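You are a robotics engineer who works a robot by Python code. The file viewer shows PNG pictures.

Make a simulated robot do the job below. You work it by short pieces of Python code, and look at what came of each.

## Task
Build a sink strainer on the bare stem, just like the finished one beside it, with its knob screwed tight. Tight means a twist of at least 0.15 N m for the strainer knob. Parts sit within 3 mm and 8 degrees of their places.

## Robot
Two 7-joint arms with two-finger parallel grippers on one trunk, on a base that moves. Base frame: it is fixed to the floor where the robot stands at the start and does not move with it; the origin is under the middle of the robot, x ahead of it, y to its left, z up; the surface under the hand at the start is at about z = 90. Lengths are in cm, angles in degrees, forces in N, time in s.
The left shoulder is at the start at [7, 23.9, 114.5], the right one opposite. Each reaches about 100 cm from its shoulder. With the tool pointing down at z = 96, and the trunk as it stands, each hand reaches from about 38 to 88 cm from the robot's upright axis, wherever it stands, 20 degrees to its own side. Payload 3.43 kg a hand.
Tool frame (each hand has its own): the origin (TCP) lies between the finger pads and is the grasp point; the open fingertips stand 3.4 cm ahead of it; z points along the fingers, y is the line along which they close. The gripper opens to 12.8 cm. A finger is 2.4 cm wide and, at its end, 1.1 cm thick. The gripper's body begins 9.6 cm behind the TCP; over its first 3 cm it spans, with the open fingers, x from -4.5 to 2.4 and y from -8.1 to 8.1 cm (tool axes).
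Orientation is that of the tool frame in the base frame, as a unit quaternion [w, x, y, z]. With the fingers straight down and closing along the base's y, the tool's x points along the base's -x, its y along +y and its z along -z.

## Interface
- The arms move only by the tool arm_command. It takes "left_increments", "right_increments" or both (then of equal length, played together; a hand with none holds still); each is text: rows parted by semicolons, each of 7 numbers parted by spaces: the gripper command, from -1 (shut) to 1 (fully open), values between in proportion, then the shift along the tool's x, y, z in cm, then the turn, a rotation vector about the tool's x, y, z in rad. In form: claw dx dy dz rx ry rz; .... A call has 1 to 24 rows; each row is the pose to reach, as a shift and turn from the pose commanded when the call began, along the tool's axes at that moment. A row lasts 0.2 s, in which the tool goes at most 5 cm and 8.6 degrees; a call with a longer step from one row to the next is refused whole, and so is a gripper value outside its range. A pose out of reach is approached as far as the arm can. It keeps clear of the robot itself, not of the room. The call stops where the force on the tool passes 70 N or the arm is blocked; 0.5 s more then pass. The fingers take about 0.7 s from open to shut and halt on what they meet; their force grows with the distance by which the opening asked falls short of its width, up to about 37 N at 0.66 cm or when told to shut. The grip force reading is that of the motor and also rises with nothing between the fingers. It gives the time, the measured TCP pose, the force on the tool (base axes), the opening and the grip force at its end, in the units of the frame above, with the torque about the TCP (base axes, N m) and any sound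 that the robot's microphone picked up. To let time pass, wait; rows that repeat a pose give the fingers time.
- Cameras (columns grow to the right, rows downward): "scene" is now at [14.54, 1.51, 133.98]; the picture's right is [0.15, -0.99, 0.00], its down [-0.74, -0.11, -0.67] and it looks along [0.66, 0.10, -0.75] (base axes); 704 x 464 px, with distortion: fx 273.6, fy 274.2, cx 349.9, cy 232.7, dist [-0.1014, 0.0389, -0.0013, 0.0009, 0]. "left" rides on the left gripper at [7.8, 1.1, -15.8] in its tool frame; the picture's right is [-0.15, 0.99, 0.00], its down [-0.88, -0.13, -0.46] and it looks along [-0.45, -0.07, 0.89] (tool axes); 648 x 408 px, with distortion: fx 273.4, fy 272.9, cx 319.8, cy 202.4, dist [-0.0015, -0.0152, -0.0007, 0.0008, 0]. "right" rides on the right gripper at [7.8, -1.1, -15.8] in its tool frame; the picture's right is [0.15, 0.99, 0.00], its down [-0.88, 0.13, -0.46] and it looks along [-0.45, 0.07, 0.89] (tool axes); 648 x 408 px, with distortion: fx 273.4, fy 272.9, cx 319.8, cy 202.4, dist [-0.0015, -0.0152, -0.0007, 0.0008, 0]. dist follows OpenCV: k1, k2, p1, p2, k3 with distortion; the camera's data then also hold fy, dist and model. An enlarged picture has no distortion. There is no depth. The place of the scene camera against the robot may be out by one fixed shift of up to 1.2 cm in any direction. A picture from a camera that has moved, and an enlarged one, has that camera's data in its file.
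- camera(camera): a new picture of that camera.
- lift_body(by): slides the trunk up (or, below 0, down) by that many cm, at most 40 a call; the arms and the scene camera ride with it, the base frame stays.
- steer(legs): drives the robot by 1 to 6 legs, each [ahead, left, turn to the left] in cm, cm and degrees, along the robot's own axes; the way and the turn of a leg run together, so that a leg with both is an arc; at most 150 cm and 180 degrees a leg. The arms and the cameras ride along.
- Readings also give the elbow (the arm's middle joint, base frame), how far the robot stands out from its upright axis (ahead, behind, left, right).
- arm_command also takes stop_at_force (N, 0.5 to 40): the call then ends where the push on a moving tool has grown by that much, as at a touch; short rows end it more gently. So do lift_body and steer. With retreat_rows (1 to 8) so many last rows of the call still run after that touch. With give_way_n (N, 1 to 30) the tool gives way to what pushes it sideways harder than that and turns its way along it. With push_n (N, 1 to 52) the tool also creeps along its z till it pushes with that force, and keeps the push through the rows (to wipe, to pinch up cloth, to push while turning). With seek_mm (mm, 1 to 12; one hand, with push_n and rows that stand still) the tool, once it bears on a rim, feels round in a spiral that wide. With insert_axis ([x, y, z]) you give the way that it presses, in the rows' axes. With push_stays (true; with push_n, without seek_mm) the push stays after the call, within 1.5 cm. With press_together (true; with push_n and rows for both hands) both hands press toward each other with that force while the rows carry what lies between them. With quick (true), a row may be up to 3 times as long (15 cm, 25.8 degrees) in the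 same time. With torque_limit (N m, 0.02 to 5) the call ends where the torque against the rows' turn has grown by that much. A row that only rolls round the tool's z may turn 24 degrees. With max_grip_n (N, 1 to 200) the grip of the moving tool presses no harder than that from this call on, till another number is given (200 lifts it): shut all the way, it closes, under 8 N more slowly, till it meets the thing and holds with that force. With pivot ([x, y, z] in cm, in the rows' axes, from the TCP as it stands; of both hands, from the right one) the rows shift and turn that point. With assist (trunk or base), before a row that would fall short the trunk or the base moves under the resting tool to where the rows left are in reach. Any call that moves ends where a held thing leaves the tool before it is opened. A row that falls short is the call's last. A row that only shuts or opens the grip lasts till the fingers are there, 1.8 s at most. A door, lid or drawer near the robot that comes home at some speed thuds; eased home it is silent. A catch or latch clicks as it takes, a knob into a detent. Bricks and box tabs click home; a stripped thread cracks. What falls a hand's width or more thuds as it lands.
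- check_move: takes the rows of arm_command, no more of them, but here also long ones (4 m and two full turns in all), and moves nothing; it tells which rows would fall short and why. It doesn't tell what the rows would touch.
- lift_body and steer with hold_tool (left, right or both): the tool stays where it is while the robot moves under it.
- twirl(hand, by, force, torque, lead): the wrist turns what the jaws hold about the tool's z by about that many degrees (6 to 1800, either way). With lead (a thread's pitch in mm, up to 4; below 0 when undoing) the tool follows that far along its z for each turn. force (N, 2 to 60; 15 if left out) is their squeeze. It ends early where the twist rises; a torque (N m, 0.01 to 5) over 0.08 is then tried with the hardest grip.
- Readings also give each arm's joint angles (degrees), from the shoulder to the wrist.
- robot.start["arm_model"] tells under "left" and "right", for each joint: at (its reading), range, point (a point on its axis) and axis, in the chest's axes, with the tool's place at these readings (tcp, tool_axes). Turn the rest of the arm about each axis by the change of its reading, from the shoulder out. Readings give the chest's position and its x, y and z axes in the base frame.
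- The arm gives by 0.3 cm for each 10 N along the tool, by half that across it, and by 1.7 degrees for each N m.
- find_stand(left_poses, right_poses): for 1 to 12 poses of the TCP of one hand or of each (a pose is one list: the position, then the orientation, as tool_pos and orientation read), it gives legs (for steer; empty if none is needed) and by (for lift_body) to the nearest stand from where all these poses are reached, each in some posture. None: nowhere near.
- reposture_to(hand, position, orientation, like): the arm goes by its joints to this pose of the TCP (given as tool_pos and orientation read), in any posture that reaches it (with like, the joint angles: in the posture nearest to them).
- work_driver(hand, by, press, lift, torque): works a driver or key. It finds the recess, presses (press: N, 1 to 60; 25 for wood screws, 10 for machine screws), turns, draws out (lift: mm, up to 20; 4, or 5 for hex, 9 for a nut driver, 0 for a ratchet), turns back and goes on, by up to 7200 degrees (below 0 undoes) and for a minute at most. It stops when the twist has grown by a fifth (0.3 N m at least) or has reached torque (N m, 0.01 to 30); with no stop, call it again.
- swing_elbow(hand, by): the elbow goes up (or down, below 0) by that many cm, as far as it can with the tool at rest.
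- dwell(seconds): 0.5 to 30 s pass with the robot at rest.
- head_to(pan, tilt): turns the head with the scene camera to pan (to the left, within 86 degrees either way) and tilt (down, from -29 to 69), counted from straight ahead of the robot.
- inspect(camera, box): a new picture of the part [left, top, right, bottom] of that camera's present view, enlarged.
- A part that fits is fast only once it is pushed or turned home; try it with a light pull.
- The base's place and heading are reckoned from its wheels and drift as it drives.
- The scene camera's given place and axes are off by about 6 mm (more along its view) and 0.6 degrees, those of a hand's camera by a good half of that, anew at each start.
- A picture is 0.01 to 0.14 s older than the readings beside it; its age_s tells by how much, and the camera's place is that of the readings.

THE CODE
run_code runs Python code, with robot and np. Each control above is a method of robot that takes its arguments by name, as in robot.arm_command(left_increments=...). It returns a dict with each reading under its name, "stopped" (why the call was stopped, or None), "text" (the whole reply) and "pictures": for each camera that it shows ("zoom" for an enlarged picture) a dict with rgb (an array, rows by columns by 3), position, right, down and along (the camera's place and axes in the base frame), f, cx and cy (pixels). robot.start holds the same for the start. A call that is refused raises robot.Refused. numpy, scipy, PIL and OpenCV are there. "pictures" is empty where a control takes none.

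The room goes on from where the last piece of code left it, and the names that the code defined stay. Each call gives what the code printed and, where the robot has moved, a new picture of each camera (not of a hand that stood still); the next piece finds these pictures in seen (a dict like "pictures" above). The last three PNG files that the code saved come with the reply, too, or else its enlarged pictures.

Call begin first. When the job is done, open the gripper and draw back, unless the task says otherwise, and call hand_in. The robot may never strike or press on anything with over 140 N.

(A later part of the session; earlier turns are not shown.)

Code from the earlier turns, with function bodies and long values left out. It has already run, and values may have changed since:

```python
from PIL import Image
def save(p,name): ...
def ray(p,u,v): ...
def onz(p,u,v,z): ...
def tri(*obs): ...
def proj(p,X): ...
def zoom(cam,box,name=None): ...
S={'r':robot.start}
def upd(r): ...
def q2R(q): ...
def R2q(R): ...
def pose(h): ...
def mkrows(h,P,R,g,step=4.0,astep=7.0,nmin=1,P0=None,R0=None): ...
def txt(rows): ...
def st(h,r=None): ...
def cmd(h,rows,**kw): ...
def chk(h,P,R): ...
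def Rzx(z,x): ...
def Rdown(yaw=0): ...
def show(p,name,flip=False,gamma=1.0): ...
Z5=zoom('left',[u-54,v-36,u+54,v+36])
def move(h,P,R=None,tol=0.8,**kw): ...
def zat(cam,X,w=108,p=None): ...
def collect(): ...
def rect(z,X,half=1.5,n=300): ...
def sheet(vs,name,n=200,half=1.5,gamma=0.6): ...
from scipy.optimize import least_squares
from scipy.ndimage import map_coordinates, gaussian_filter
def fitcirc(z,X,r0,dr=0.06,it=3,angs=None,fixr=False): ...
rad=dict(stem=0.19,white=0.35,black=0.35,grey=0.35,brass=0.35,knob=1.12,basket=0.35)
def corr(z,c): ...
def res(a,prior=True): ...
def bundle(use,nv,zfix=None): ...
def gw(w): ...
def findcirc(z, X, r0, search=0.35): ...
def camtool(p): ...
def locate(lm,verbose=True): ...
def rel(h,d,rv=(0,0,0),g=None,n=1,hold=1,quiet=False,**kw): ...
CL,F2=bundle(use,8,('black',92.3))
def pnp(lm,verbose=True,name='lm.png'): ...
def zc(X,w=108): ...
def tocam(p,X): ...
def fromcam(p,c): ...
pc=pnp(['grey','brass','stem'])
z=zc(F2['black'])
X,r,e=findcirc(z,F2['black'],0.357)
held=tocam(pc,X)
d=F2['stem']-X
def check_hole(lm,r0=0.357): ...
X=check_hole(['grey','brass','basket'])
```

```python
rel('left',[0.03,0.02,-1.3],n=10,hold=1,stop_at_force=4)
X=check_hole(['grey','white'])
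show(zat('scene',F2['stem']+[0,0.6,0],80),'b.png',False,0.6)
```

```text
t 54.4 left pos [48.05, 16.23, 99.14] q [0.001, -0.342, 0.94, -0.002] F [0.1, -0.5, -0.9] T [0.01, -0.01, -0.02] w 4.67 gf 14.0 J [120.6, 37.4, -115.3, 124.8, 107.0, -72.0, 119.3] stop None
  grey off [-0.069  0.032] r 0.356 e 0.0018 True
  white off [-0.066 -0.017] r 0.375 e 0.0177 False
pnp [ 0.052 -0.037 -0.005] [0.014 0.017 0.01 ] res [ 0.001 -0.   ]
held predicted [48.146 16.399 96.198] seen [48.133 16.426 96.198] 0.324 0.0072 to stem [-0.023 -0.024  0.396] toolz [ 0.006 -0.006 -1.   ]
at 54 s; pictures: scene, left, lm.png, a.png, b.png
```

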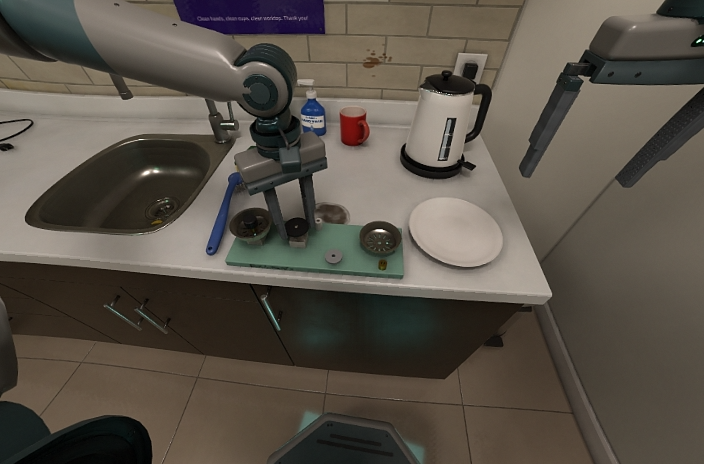

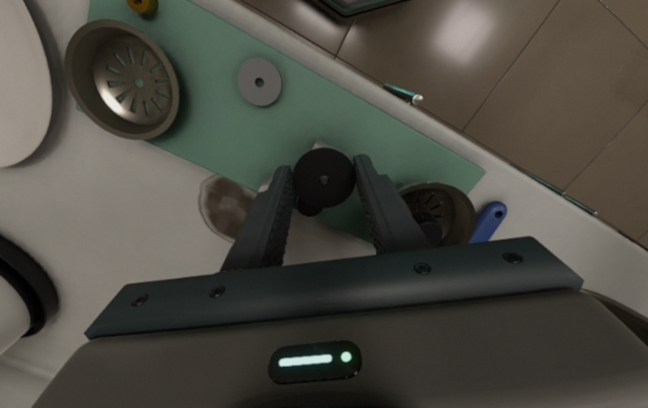

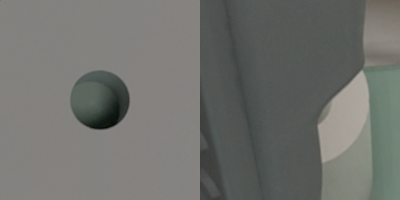

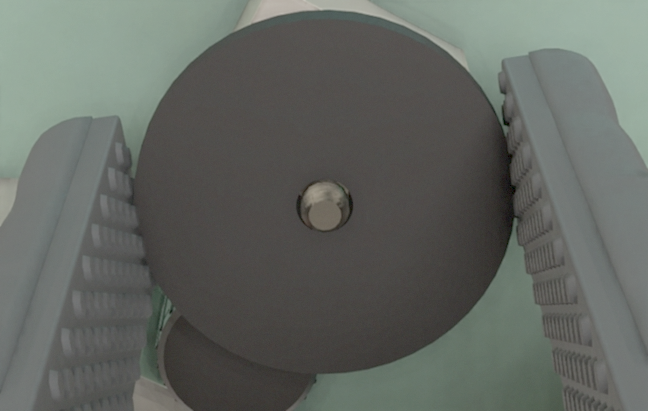

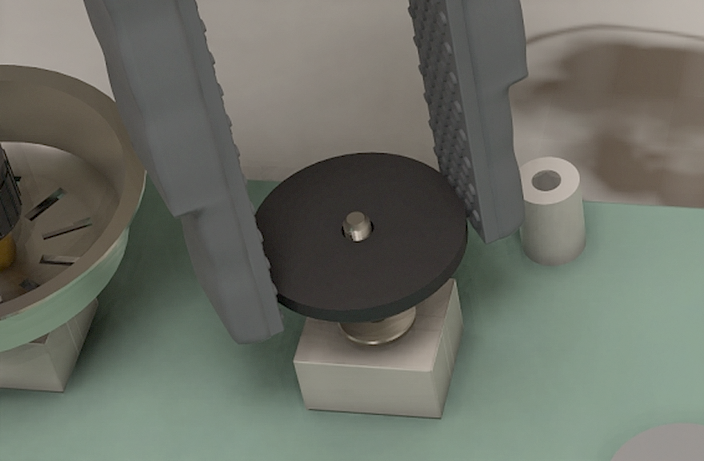

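```python
rel('left',[0,0,-2.4],n=18,hold=1,stop_at_force=3)
pc=pnp(['grey']); print(fromcam(pc,held))
show(zat('scene',F2['stem']+[0,0.6,-1],80),'b.png',False,0.6)
```

```text
t 58.1 left pos [47.95, 16.21, 97.26] q [0.0, -0.342, 0.94, -0.001] F [-0.2, 0.9, -0.4] T [0.03, 0.01, 0.01] w 4.67 gf 13.8 J [118.8, 37.1, -116.1, 125.5, 104.5, -70.8, 120.8] stop stopped in row 16 (left hand): the force on the tool changed by as much as was asked; the commanded pose now lies on the row's line, as far along as the tool got
  grey off [-0.013  0.043] r 0.357 e 0.0017 True
pnp [0.037 0.006 0.011] [-0.003  0.013  0.004] res [0. 0.]
[48.04  16.293 94.338]
at 58 s; pictures: scene, left, lm.png, b.png
```

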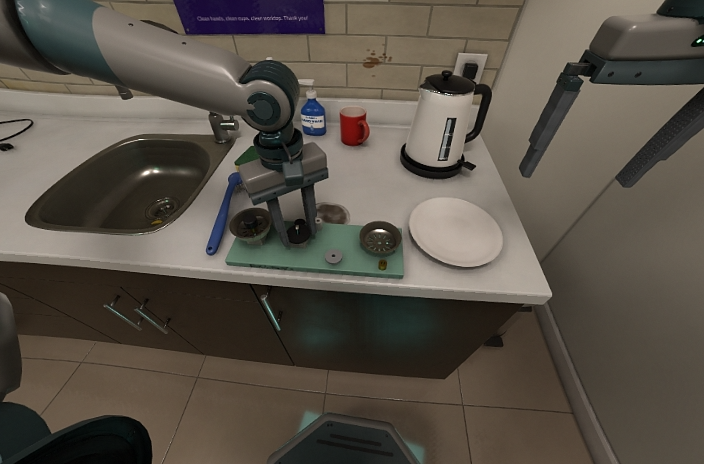

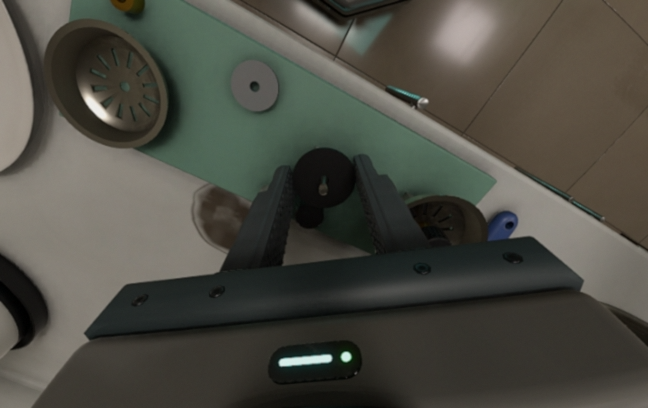

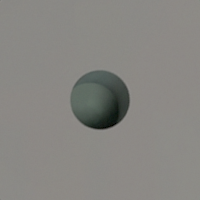

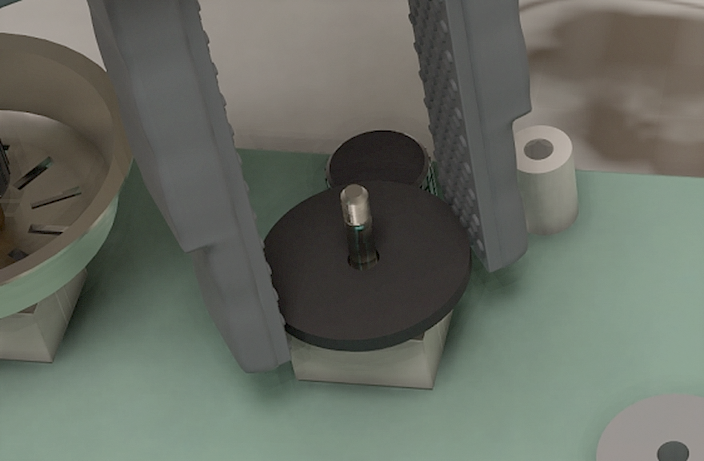

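```python
rel('left',[0,0,0],g=gw(5.4),hold=2)
rel('left',[0,0,6],n=5)
pc=pnp(['grey','brass','basket','stem'])
z=zc([48.11,16.4,94.3]); show(z,'a.png',False,0.5); print(fitcirc(z,[48.11,16.4,94.25],2.4,dr=0.12))
zfin=zc([47.5,25.2,96.5],200); show(zfin,'c.png',False,0.5)
move('left',[50.39,0.26,102],Rdown(55),g=gw(9.4),hold=2)
pc=pnp(['grey','brass','basket'])
zb1=zc([50.39,0.26,93],170); show(zb1,'b.png',False,0.5)
```

```text
t 59.0 left pos [47.98, 16.01, 97.37] q [0.0, -0.342, 0.94, -0.001] F [-0.5, -0.8, 0.3] T [-0.01, -0.01, -0.02] w 5.42 gf 0.1 J [118.8, 37.0, -116.0, 125.4, 104.6, -70.8, 120.7] stop None
t 60.5 left pos [48.0, 16.23, 103.47] q [0.0, -0.342, 0.94, -0.001] F [0.1, 0.3, -0.1] T [0.07, -0.01, 0.01] w 5.42 gf 0.1 J [123.6, 38.1, -111.9, 123.0, 112.1, -76.2, 117.2] stop None
  grey off [ 0.047 -0.007] r 0.354 e 0.0018 True
  brass off [ 0.046 -0.015] r 0.356 e 0.0019 True
  basket off [ 0.057 -0.018] r 0.354 e 0.0046 False
  stem off [0.083 0.036] r 0.194 e 0.0021 True
pnp [-0.02   0.075 -0.051] [-0.012  0.003  0.044] res [-0.008 -0.015  0.005  0.002  0.002  0.012]
(array([48.048, 16.32 , 94.25 ]), np.float64(2.414823690110981), np.float64(0.01136820536933018))
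t 62.1 left pos [50.4, 0.39, 101.9] q [-0.001, -0.463, 0.887, 0.001] F [-0.4, 0.9, 0.2] T [0.02, -0.02, 0.03] w 9.41 gf 0.0 J [120.6, 15.0, -110.7, 109.2, 115.4, -70.7, 139.5] stop None
  grey off [0.255 0.24 ] r 0.382 e 0.0144 False
  brass off [ 0.034 -0.038] r 0.354 e 0.0016 True
  basket off [ 0.029 -0.031] r 0.335 e 0.0058 False
pnp [-0.041 -0.005  0.004] [ 0.001 -0.016 -0.006] res [-0.001 -0.   ]
at 62 s; pictures: scene, left, c.png, lm.png, b.png
```

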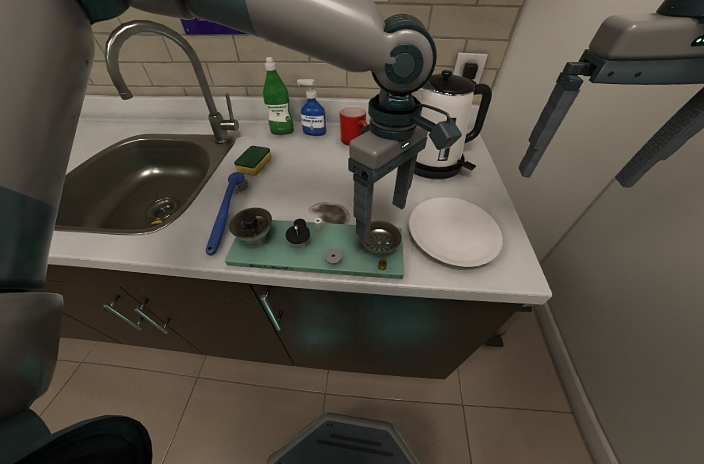

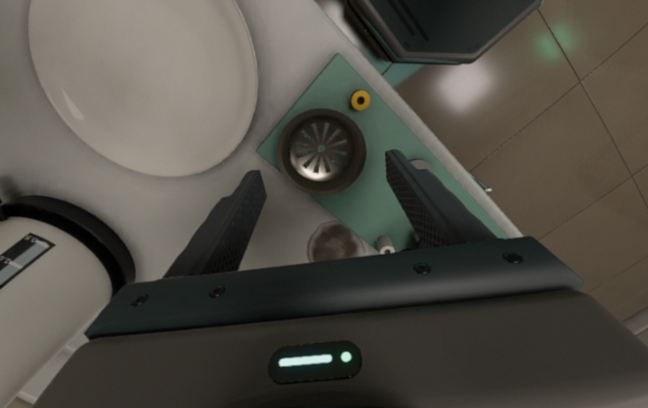

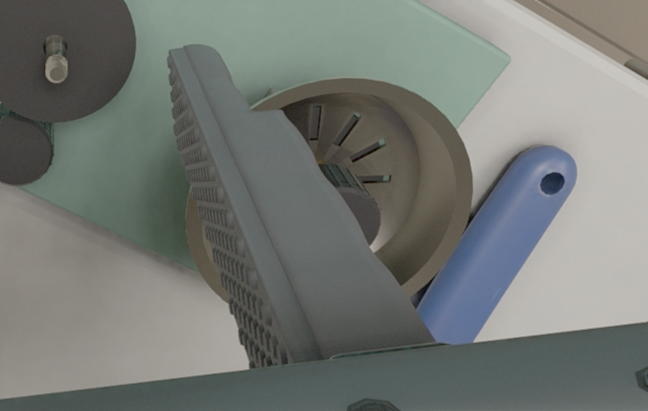

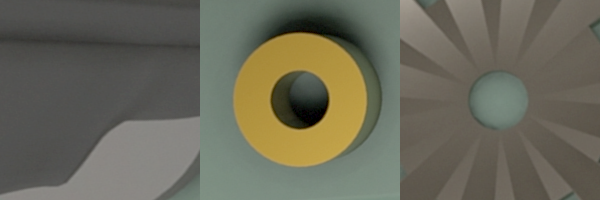

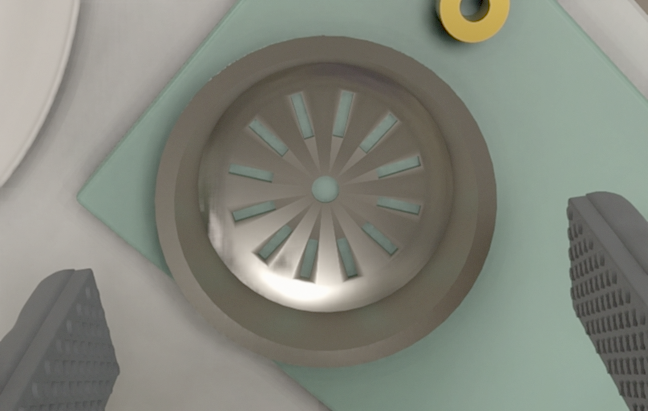

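```python
for h in (93.4,93.7,94.0):
    X,r,e=fitcirc(zb1,[50.385,0.259,h],4.0,dr=0.25); X,r,e=fitcirc(zb1,X,r,dr=0.06); print(X,r,e)
A1=rect(zb1,[50.385,0.259,91.6],4.5,450)
Z5c=corr(Z5,CL)
for h in (96.4,):
    X,r,e=fitcirc(Z5c,[47.5,25.3,h],4.0,dr=0.35);X,r,e=fitcirc(Z5c,X,r,dr=0.08); print(X,r,e)
A2=rect(Z5c,[X[0],X[1],94.35],4.5,450)
def slotang(im,half=4.5):
    n=im.shape[0]; g=im.astype(float).mean(-1); th=np.linspace(0,2*np.pi,720,endpoint=False); rr=np.linspace(1.5,2.2,15)
    i=(n-1)/2-np.outer(np.cos(th),rr)*n/2/half; j=(n-1)/2-np.outer(np.sin(th),rr)*n/2/half
    gg=np.hypot(*np.gradient(gaussian_filter(np.log(g+10),1)))
    v=map_coordinates(gg,[i,j],order=1).mean(1); c=(v*np.exp(12j*th)).sum()
    return np.degrees(np.angle(c))/12, abs(c)/v.sum()
print(slotang(A1),slotang(A2))
Image.fromarray(((np.hstack([A1,A2])/255.)**0.6*255).astype(np.uint8)).save('a.png')
```

```text
[50.447  0.332 93.4  ] 4.184766840362373 0.003259521874959148
[50.383  0.261 93.7  ] 4.133737175116804 0.003034296499508926
[50.319  0.19  94.   ] 4.082908875740133 0.0031190404063301536
[47.407 25.363 96.4  ] 3.920722922280018 0.011386023823259261
(np.float64(4.297588065276356), np.float64(0.33993538110063165)) (np.float64(3.4289787384115034), np.float64(0.19605756607557825))
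at 62 s; pictures: a.png
```

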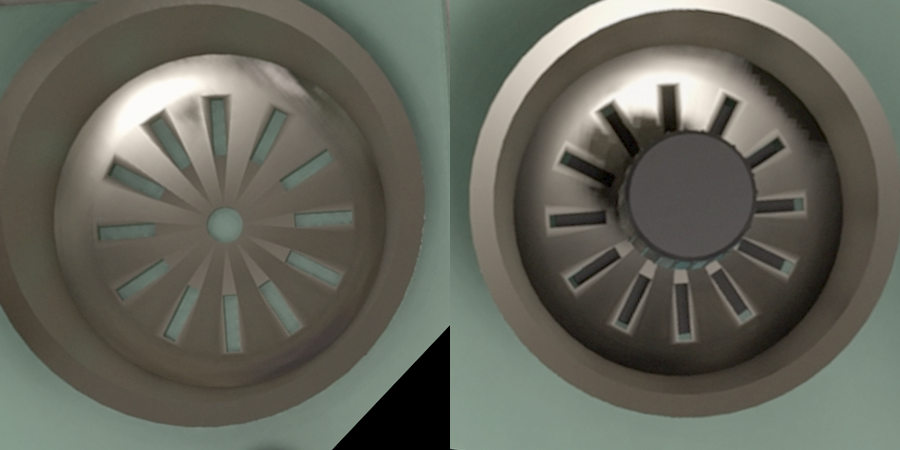

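```python
PT=np.array([7.8,1.1,-15.8])
def toolmap():
    p=robot.camera(camera='left')['pictures']['left']; P,R=camtool(p)
    return P+(S['pc']['position']-corr(p,CL)['position']),R
# offset between the grip centre and the camera-frame place of the seal as it was held
print(fromcam(pc,held))
d=F2['basket']-fromcam(pc,held)
rel('left',[d[0],d[1],-4.2],n=4,hold=2)
pc=pnp(['brass','basket']); Xc=fromcam(pc,held); print(Xc)
zb=zc([50.39,0.26,93],200); show(zb,'b.png',False,0.5)
```

```text
[50.44   0.561 98.986]
t 63.6 left pos [50.37, -0.04, 97.63] q [-0.001, -0.462, 0.887, 0.001] F [0.0, -0.2, -0.5] T [0.02, 0.02, 0.01] w 9.41 gf 0.1 J [117.8, 13.6, -113.5, 110.5, 111.4, -66.8, 141.7] stop None
  brass off [0.076 0.058] r 0.352 e 0.0015 True
  basket off [ 0.203 -0.081] r 0.353 e 0.0155 False
pnp [-0.016  0.078  0.026] [-0.027 -0.007  0.003] res [-0.     0.001]
[50.39   0.181 94.683]
at 64 s; pictures: scene, left, lm.png, b.png
```

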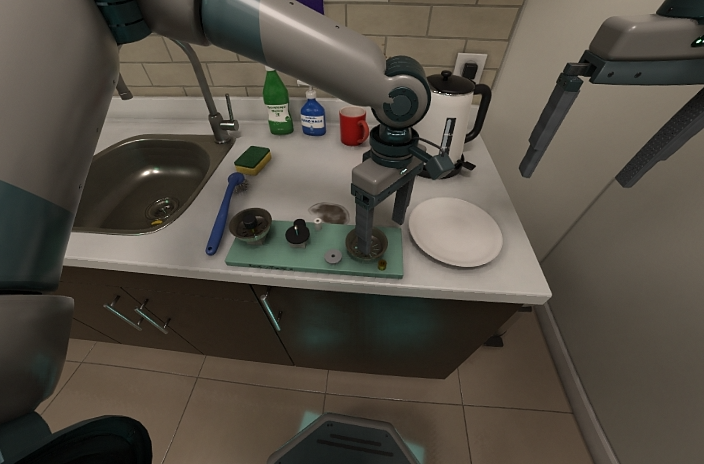

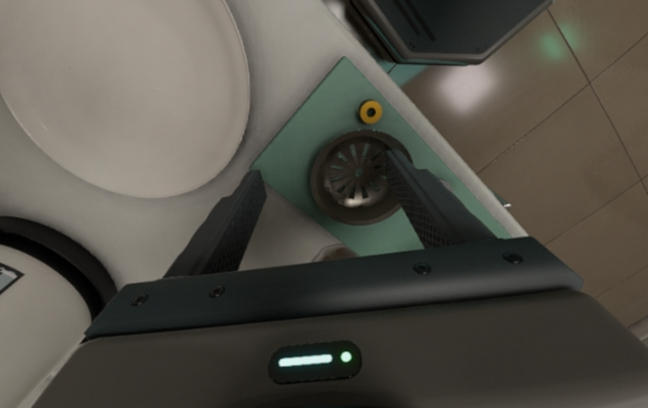

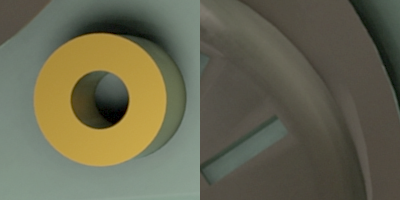

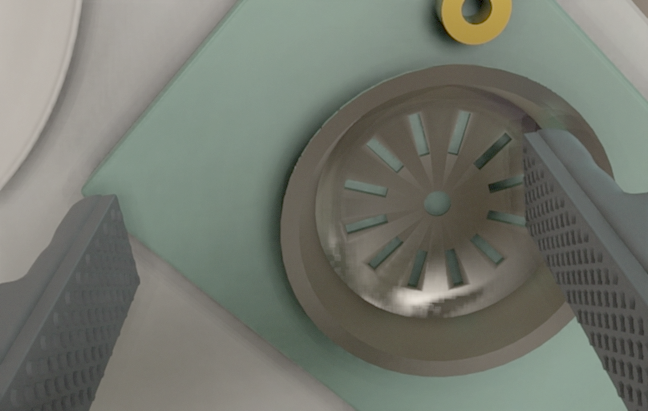

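```python
print(S['r']['text'])
show(zat('scene',[49,1.5,93.5],90),'a.png',False,0.6)
show(zat('right',[49,1.5,93.5],110),'b.png',False,0.6)
X,r,e=findcirc(zb,[48.2,2.0,93.7],4.13,1.0); print(X,r,e)
X,r,e=findcirc(zb,[X[0],X[1],91.583],0.357,0.4); print(X,r,e)
```

```text
time: 63.6
left_tool_pos: [50.37, -0.04, 97.63]
left_orientation: [-0.001, -0.462, 0.887, 0.001]
left_force: [0.0, -0.2, -0.5]
left_mean force: [-0.33, 0.1, -0.2]
left_torque: [0.02, 0.02, 0.01]
left_grip_width: 9.41
left_gripper_force: 0.1
left_joint angles: [117.8, 13.6, -113.5, 110.5, 111.4, -66.8, 141.7]
left_elbow: [45.2, 31.19, 133.78]
right_tool_pos: [49.85, -26.42, 115.26]
right_orientation: [0.0, -0.002, 1.0, 0.0]
right_force: [-0.1, -0.7, -0.3]
right_mean force: [0.23, -0.5, 0.19]
right_torque: [0.0, 0.0, 0.01]
right_grip_width: 12.8
right_gripper_force: 0.0
right_joint angles: [130.1, 49.0, -104.5, 112.3, -60.2, 95.6, -118.7]
right_elbow: [30.87, -54.54, 134.22]
left joints allow a turn about the tool's z of: [320.0, -60.0]
trunk travel left (down, up): [-63.1, 30.9]
robot x, y, heading: [0.19, 0.29, -0.2]
stands out: [57.1, 29.9, 38.2, 62.1]
chest position: [0.44, -0.12, 115.15]
chest axes: [[1.0, 0.0, -0.0039], [0.0, 1.0, 0.0011], [0.0039, -0.0011, 1.0]]
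head pan, tilt: [8.7, 48.0]
[48.569  2.69  93.7  ] 4.115195490363493 0.00531735247665646
[48.575  2.718 91.583] 0.3574519813142421 0.005928299050924429
at 64 s; pictures: a.png, b.png
```

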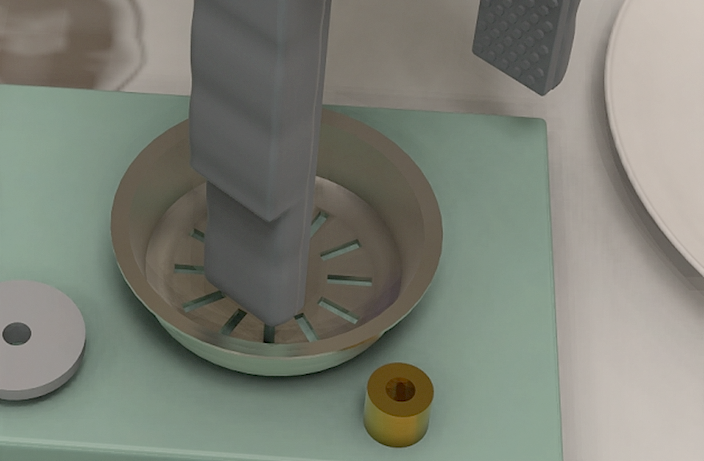

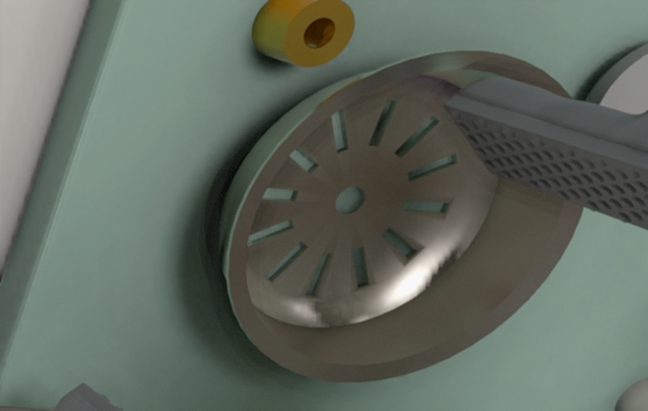

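```python
F2['basket']=np.array([48.57,2.70,91.583])
rel('left',[0,0,3],n=3)
rel('left',[48.57-50.39,2.70-0.18,0],rv=[0,0,np.radians(15)],n=4,hold=2)
pc=pnp(['brass','grey','white','stem']); Xc=fromcam(pc,held); print(Xc)
zb=zc(F2['basket']+[0,0,1.5],170); show(zb,'b.png',False,0.5)
X,r,e=findcirc(zb,[48.57,2.7,93.7],4.13,0.6); print(X,r,e)
print(slotang(rect(zb,[X[0],X[1],91.6],4.5,450)))
```

```text
t 64.7 left pos [50.21, 0.01, 100.74] q [-0.001, -0.462, 0.887, 0.001] F [0.4, 0.2, 0.4] T [-0.02, -0.03, -0.03] w 9.41 gf 0.1 J [119.8, 14.4, -111.3, 109.8, 114.3, -69.5, 140.4] stop None
t 65.9 left pos [48.54, 2.44, 100.79] q [-0.002, -0.573, 0.819, 0.0] F [-0.5, 0.5, -1.1] T [0.01, -0.02, 0.02] w 9.41 gf 0.1 J [123.2, 17.0, -114.4, 115.0, 115.1, -66.1, 155.7] stop None
  brass off [0.109 0.104] r 0.353 e 0.0018 True
  grey off [0.129 0.115] r 0.353 e 0.0020 True
  white off [0.233 0.278] r 0.354 e 0.0165 False
  stem off [-0.106  0.086] r 0.199 e 0.0133 False
pnp [-0.04   0.118  0.034] [-0.042 -0.047  0.051] res [ 0.004 -0.001 -0.004  0.002]
[48.492  2.654 97.817]
[48.588  2.717 93.7  ] 4.128739383954772 0.003704843651102608
(np.float64(4.471897677016552), np.float64(0.3122151029443905))
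at 66 s; pictures: scene, left, lm.png, b.png
```

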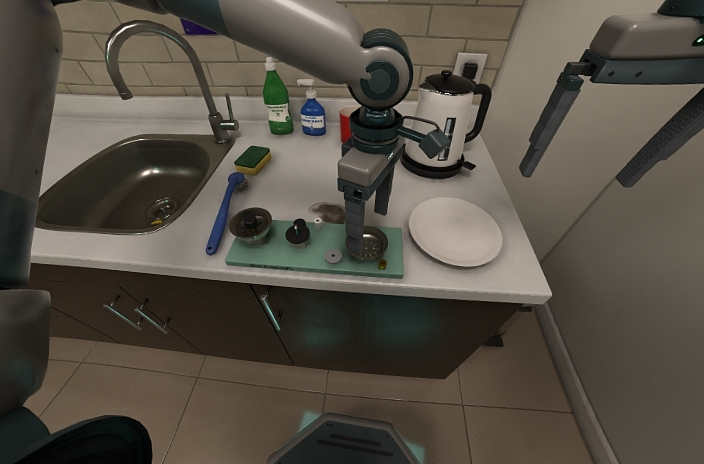

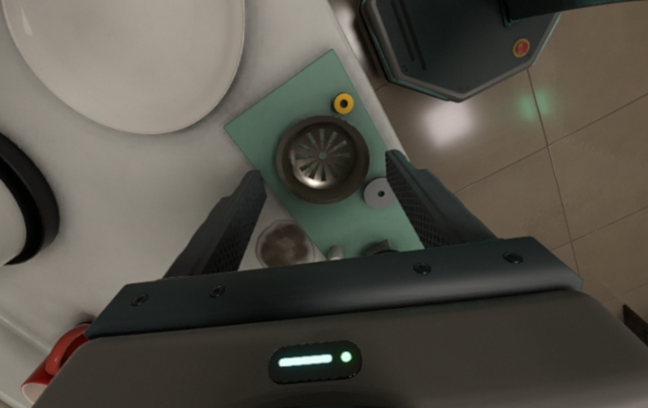

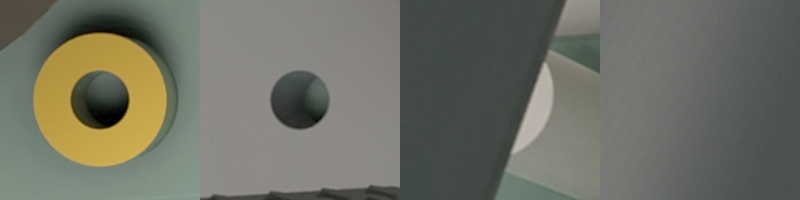

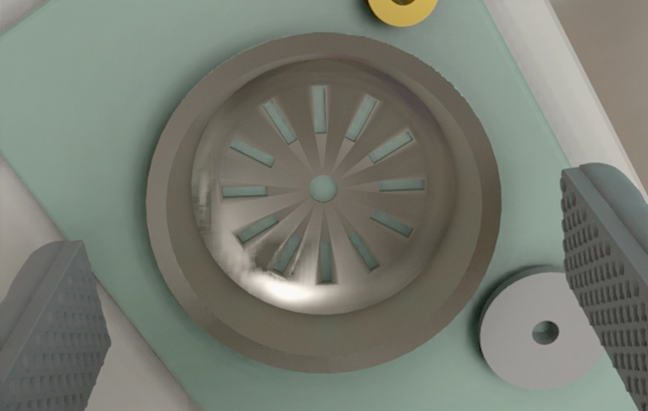

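```python
F2['basket'][:2]=X[:2]
d=X-Xc
rel('left',[d[0],d[1],-3.0],n=10,hold=1,stop_at_force=3)
pc=pnp(['brass','grey']); Xc=fromcam(pc,held); print(Xc)
zb=zc(F2['basket']+[0,0,1.5],190); show(zb,'b.png',False,0.5)
X,r,e=findcirc(zb,[48.57,2.7,93.7],4.13,0.6); print(X,r,e)
```

```text
t 68.5 left pos [48.54, 2.34, 97.59] q [-0.002, -0.572, 0.82, 0.0] F [0.4, 0.1, 0.7] T [0.0, -0.01, 0.07] w 9.41 gf 0.1 J [120.6, 16.3, -116.2, 115.7, 111.5, -63.8, 157.4] stop None
  brass off [0.078 0.06 ] r 0.353 e 0.0018 True
  grey off [0.076 0.109] r 0.352 e 0.0020 True
pnp [-0.045  0.098 -0.05 ] [-0.04   0.001 -0.01 ] res [-0.003 -0.001  0.002  0.002]
[48.639  2.68  94.707]
[48.583  2.713 93.7  ] 4.129320400146374 0.004981920092364632
at 68 s; pictures: scene, left, lm.png, b.png
```

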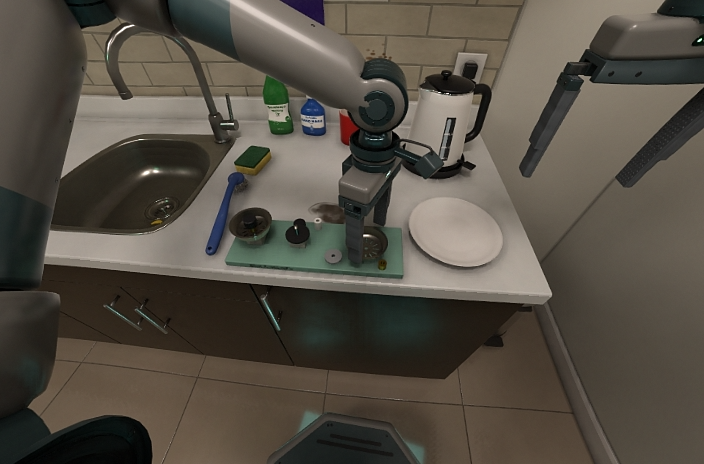

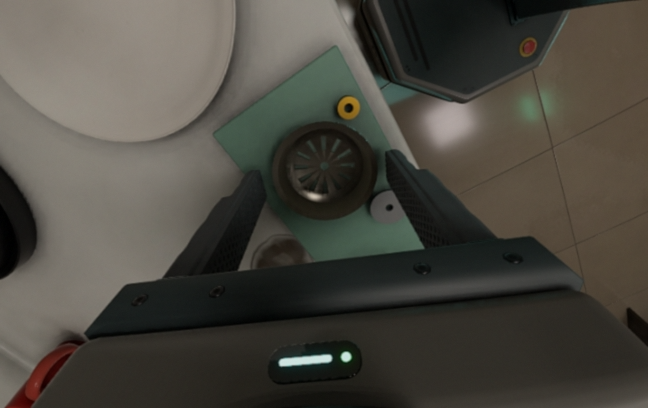

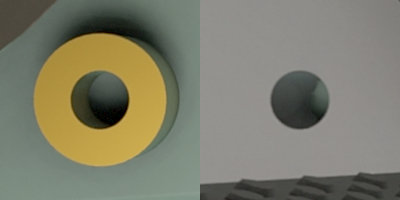

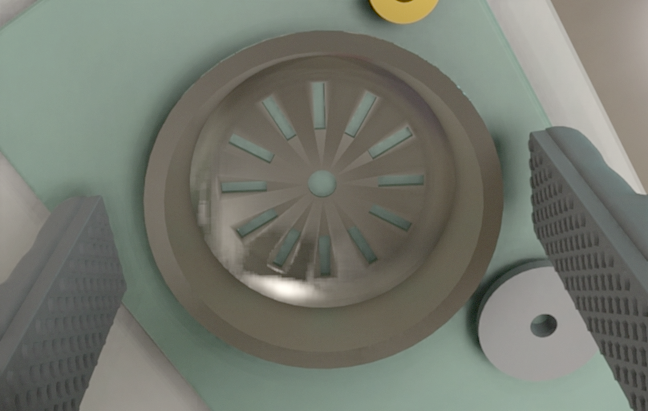

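```python
seal_held=held.copy()
rel('left',[-0.04,0.03,-1.65],n=8,hold=1,stop_at_force=3)
if not S['r']['stopped']:
    rel('left',[0,0,0],g=-1,hold=4,max_grip_n=12)
pc=pnp(['brass','grey']); Xc=fromcam(pc,seal_held); print(Xc)
zb=zc(F2['basket']+[0,0,1.5],200); show(zb,'b.png',False,0.5)
Xr,r,e=findcirc(zb,[48.57,2.7,93.7],4.13,0.6); print(Xr,r,e)
z=zc(F2['basket']); X,r,e=findcirc(z,[Xr[0],Xr[1],91.6],0.357,0.15); print(X,r,e)
held=tocam(pc,X); held_rim=tocam(pc,Xr)
```

```text
t 70.5 left pos [48.72, 2.52, 96.15] q [-0.002, -0.572, 0.82, 0.0] F [1.3, -1.1, -0.8] T [-0.05, -0.01, 0.03] w 9.41 gf 0.0 J [119.3, 16.2, -117.3, 116.0, 109.7, -62.7, 158.1] stop None
t 72.6 left pos [48.67, 2.47, 96.18] q [0.001, -0.574, 0.819, 0.001] F [-0.5, 0.2, -0.2] T [0.01, 0.0, 0.01] w 7.9 gf 10.1 J [119.4, 15.9, -117.3, 116.1, 109.5, -62.8, 158.4] stop None
  brass off [ 0.152 -0.058] r 0.352 e 0.0013 True
  grey off [ 0.149 -0.   ] r 0.353 e 0.0057 False
pnp [-0.147  0.015  0.017] [-0.006 -0.033 -0.01 ] res [-0.001  0.   ]
[48.729  2.817 93.077]
[48.663  2.633 93.7  ] 4.113981258669045 0.0047082541703835695
[48.662  2.654 91.6  ] 0.35464789628469695 0.0036199305094055372
at 73 s; pictures: scene, left, lm.png, b.png
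```

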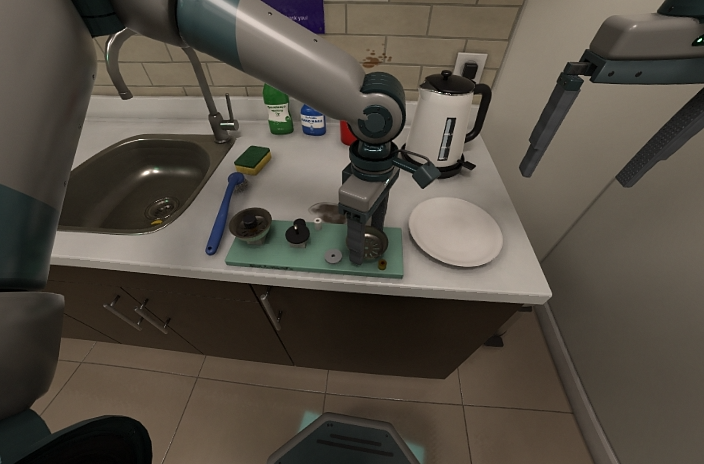

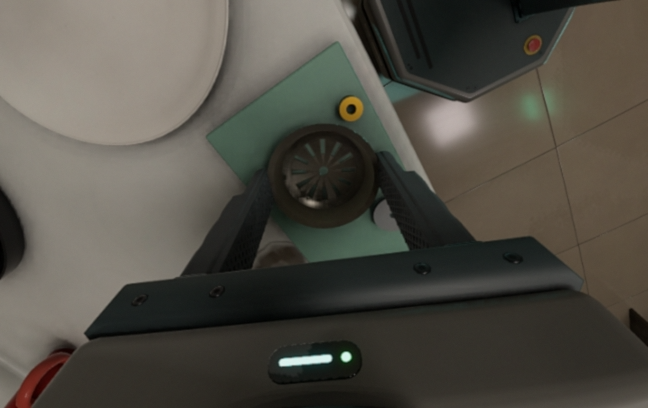

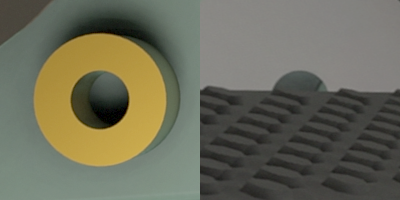

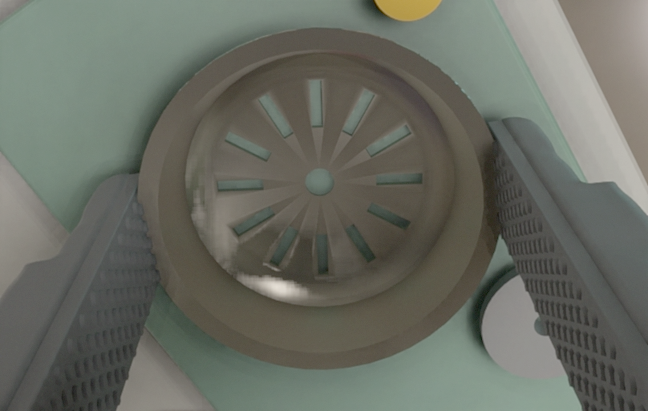

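```python
rel('left',[0,0,6.3],n=7)
d=F2['stem']-X
rel('left',[d[0],d[1],0],n=8,hold=2)
X=check_hole(['grey','white','brass'])
Xr=fromcam(S['pc'],held_rim); zb=zc(Xr,200); show(zb,'b.png',False,0.5); print(findcirc(zb,Xr,4.12,0.3))
```

```text
t 74.6 left pos [48.71, 2.53, 102.35] q [0.001, -0.574, 0.819, 0.001] F [-0.3, 0.7, -0.9] T [0.0, -0.01, 0.04] w 7.9 gf 10.7 J [124.0, 17.6, -113.2, 114.3, 116.4, -68.0, 154.8] stop None
t 76.6 left pos [48.0, 16.32, 102.18] q [0.001, -0.574, 0.819, 0.0] F [0.4, -0.2, 0.4] T [-0.02, -0.02, -0.01] w 7.9 gf 10.1 J [126.9, 36.2, -118.3, 123.6, 112.6, -71.0, 146.1] stop None
  grey off [0.061 0.018] r 0.355 e 0.0015 True
  white off [0.069 0.012] r 0.355 e 0.0015 True
pnp [-0.04   0.035  0.011] [-0.019 -0.026  0.019] res [ 0.002  0.001 -0.002 -0.001]
held predicted [47.937 16.363 97.806] seen [47.928 16.344 97.806] 0.34 0.0042 to stem [ 0.182  0.058 -1.212] toolz [ 0.003  0.001 -1.   ]
(array([47.938, 16.347, 99.906]), np.float64(4.1117272890426015), np.float64(0.004267370404514513))
at 77 s; pictures: scene, left, lm.png, a.png, b.png
```

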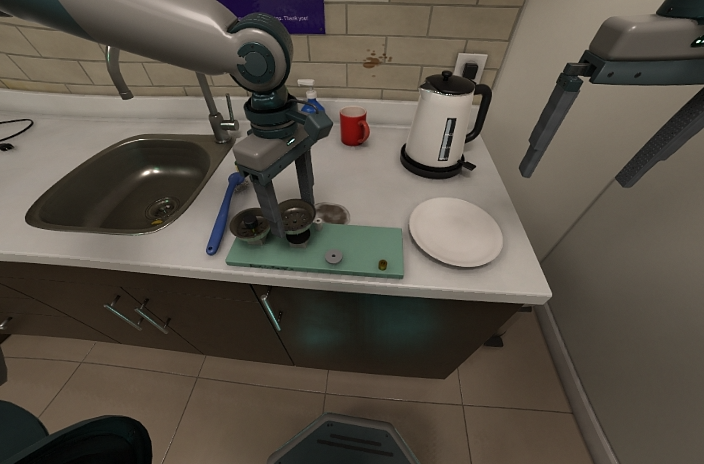

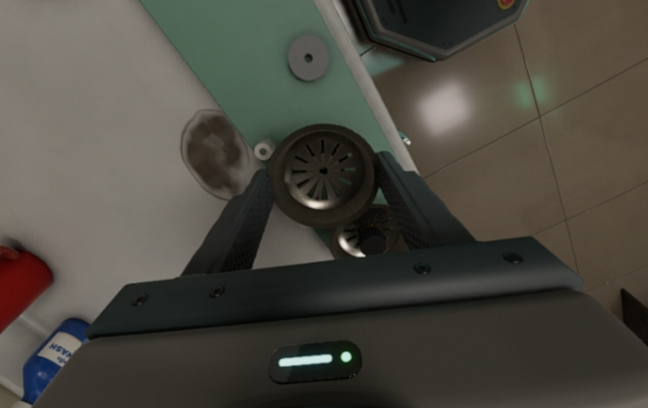

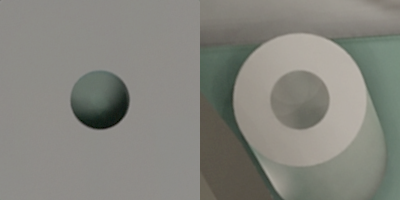

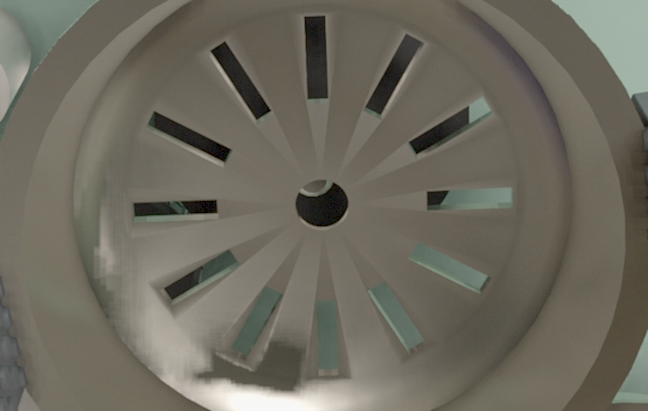

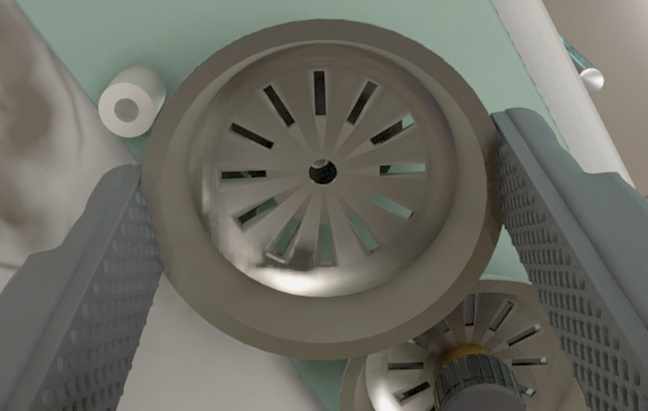

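```python
rel('left',[0.17,0.04,-0.85],n=4,hold=2)
X=check_hole(['grey','white'])
z=zc(F2['stem']); print(findcirc(z,F2['stem'],0.195,0.15))
Image.fromarray(((rect(z,F2['stem'],0.8,400)/255.)**0.5*255).astype(np.uint8)).save('b.png')
```

```text
t 77.9 left pos [48.2, 16.33, 101.3] q [0.001, -0.574, 0.819, 0.001] F [-0.8, 0.5, 0.2] T [0.0, -0.01, 0.01] w 7.9 gf 10.4 J [126.1, 36.0, -118.7, 123.7, 111.6, -70.5, 146.5] stop None
  grey off [0.013 0.103] r 0.354 e 0.0015 True
  white off [0.043 0.124] r 0.354 e 0.0020 True
pnp [ 0.036  0.114 -0.035] [-0.032  0.014 -0.007] res [ 0.001 -0.002 -0.     0.003]
held predicted [48.106 16.336 97.012] seen [48.098 16.316 97.012] 0.342 0.0022 to stem [ 0.012  0.086 -0.418] toolz [ 0.003  0.004 -1.   ]
(array([48.083, 16.385, 96.594]), np.float64(0.24010851323981994), np.float64(0.008331165131047768))
at 78 s; pictures: scene, left, lm.png, a.png, b.png
```

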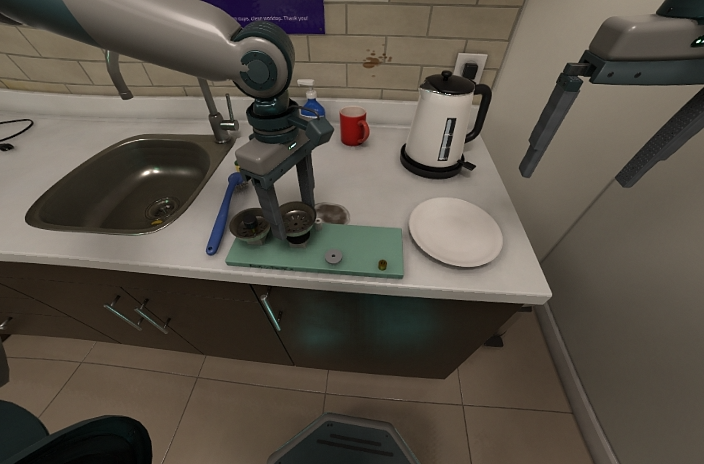

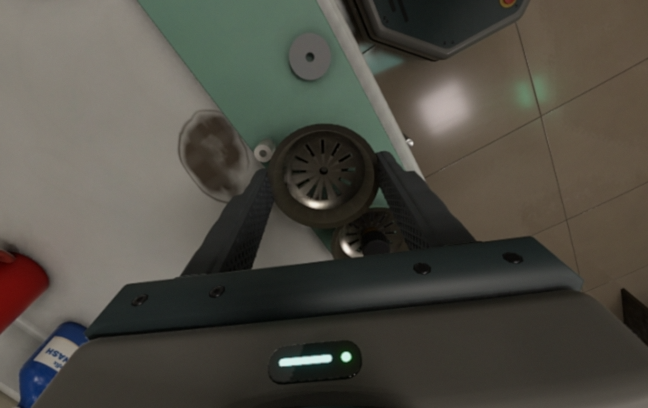

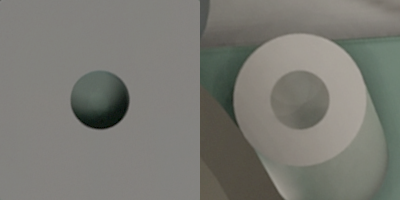

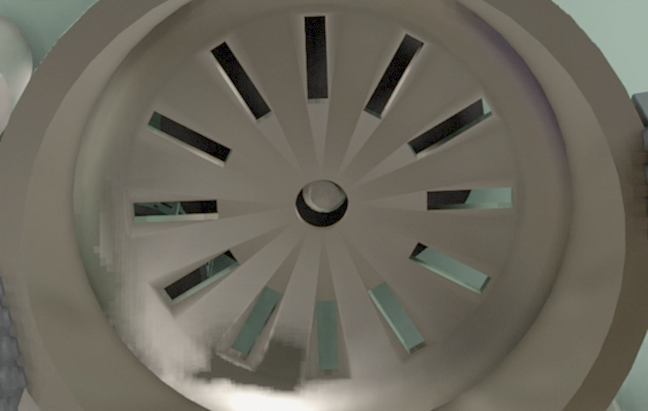

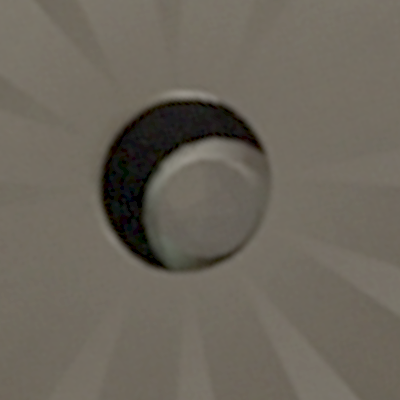

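```python
rel('left',[0.0,0.06,-1.0],n=8,hold=1,stop_at_force=3)
X=check_hole(['grey','white'])
show(zat('scene',F2['stem']+[0,2,0],100),'b.png',False,0.6)
```

```text
t 80.2 left pos [48.3, 16.19, 100.33] q [0.001, -0.574, 0.819, 0.001] F [0.1, -0.3, -1.0] T [-0.01, -0.01, 0.0] w 7.9 gf 10.7 J [125.1, 35.9, -119.3, 123.8, 110.2, -69.7, 146.9] stop None
  grey off [-0.038  0.011] r 0.354 e 0.0000 True
  white off [-0.014  0.029] r 0.355 e 0.0019 True
pnp [ 0.036  0.025 -0.061] [-0.002  0.014 -0.006] res [ 0.001 -0.002 -0.     0.002]
held predicted [48.28  16.385 95.926] seen [48.3   16.425 95.926] 0.363 0.0076 to stem [-0.19  -0.023  0.668] toolz [ 0.004  0.005 -1.   ]
at 80 s; pictures: scene, left, lm.png, a.png, b.png
```

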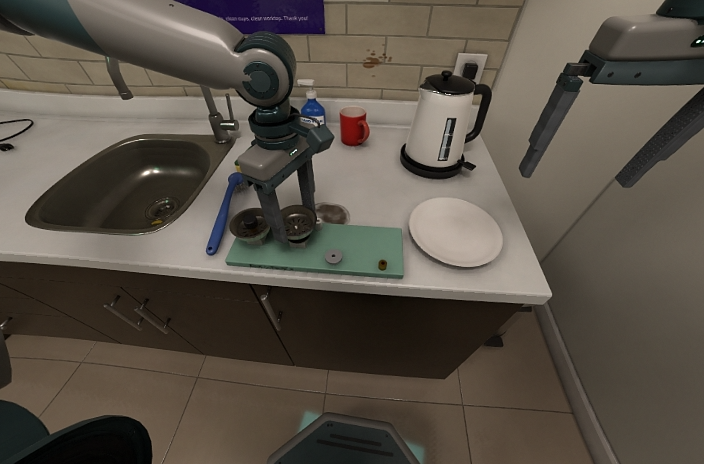

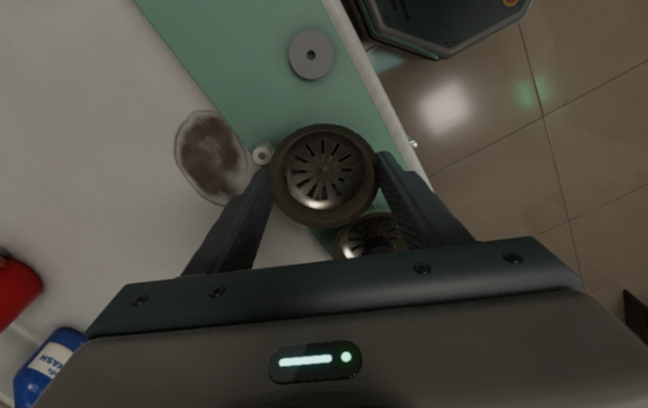

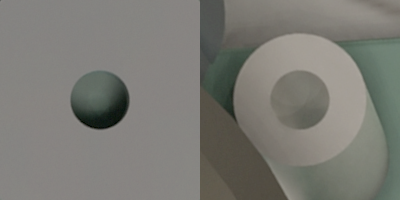

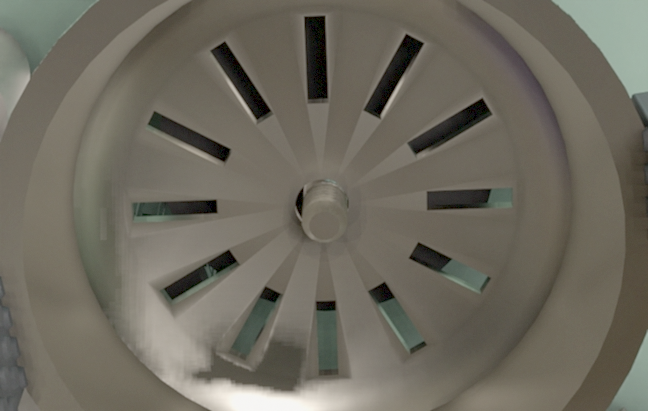

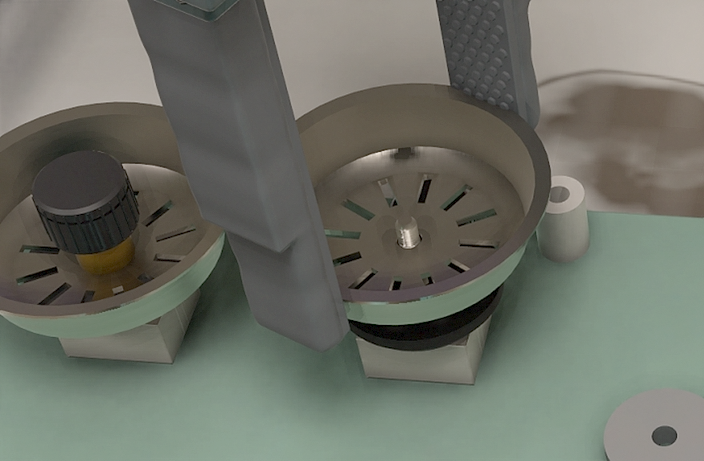

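```python
rel('left',[-0.13,0.0,-0.4],n=3,hold=1,stop_at_force=3)
rel('left',[0,0,-1.6],n=13,hold=1,stop_at_force=3)
X=check_hole(['grey','white'])
show(zat('scene',F2['stem']+[0,2,0],100),'b.png',False,0.6)
```

```text
t 81.1 left pos [48.09, 16.35, 100.04] q [0.001, -0.574, 0.819, 0.001] F [-1.2, 0.8, -0.8] T [0.01, 0.0, 0.04] w 7.9 gf 10.0 J [124.9, 36.0, -119.4, 124.3, 109.8, -69.5, 147.4] stop None
t 83.9 left pos [48.06, 16.54, 99.1] q [0.001, -0.574, 0.819, 0.001] F [0.8, -1.0, -0.5] T [-0.01, -0.02, -0.03] w 7.9 gf 10.3 J [123.9, 36.1, -119.9, 124.7, 108.4, -68.7, 148.0] stop stopped in row 11 (left hand): the force on the tool changed by as much as was asked; the commanded pose now lies on the row's line, as far along as the tool got
  grey off [-0.009  0.116] r 0.355 e 0.0011 True
  white off [0.01  0.123] r 0.355 e 0.0019 True
pnp [0.056 0.095 0.002] [-0.032  0.013  0.014] res [ 0.002  0.    -0.001  0.001]
held predicted [48.05  16.493 94.608] seen [48.039 16.467 94.608] 0.347 0.0058 to stem [ 0.071 -0.066  1.986] toolz [ 0.004  0.002 -1.   ]
at 84 s; pictures: scene, left, lm.png, a.png, b.png
```

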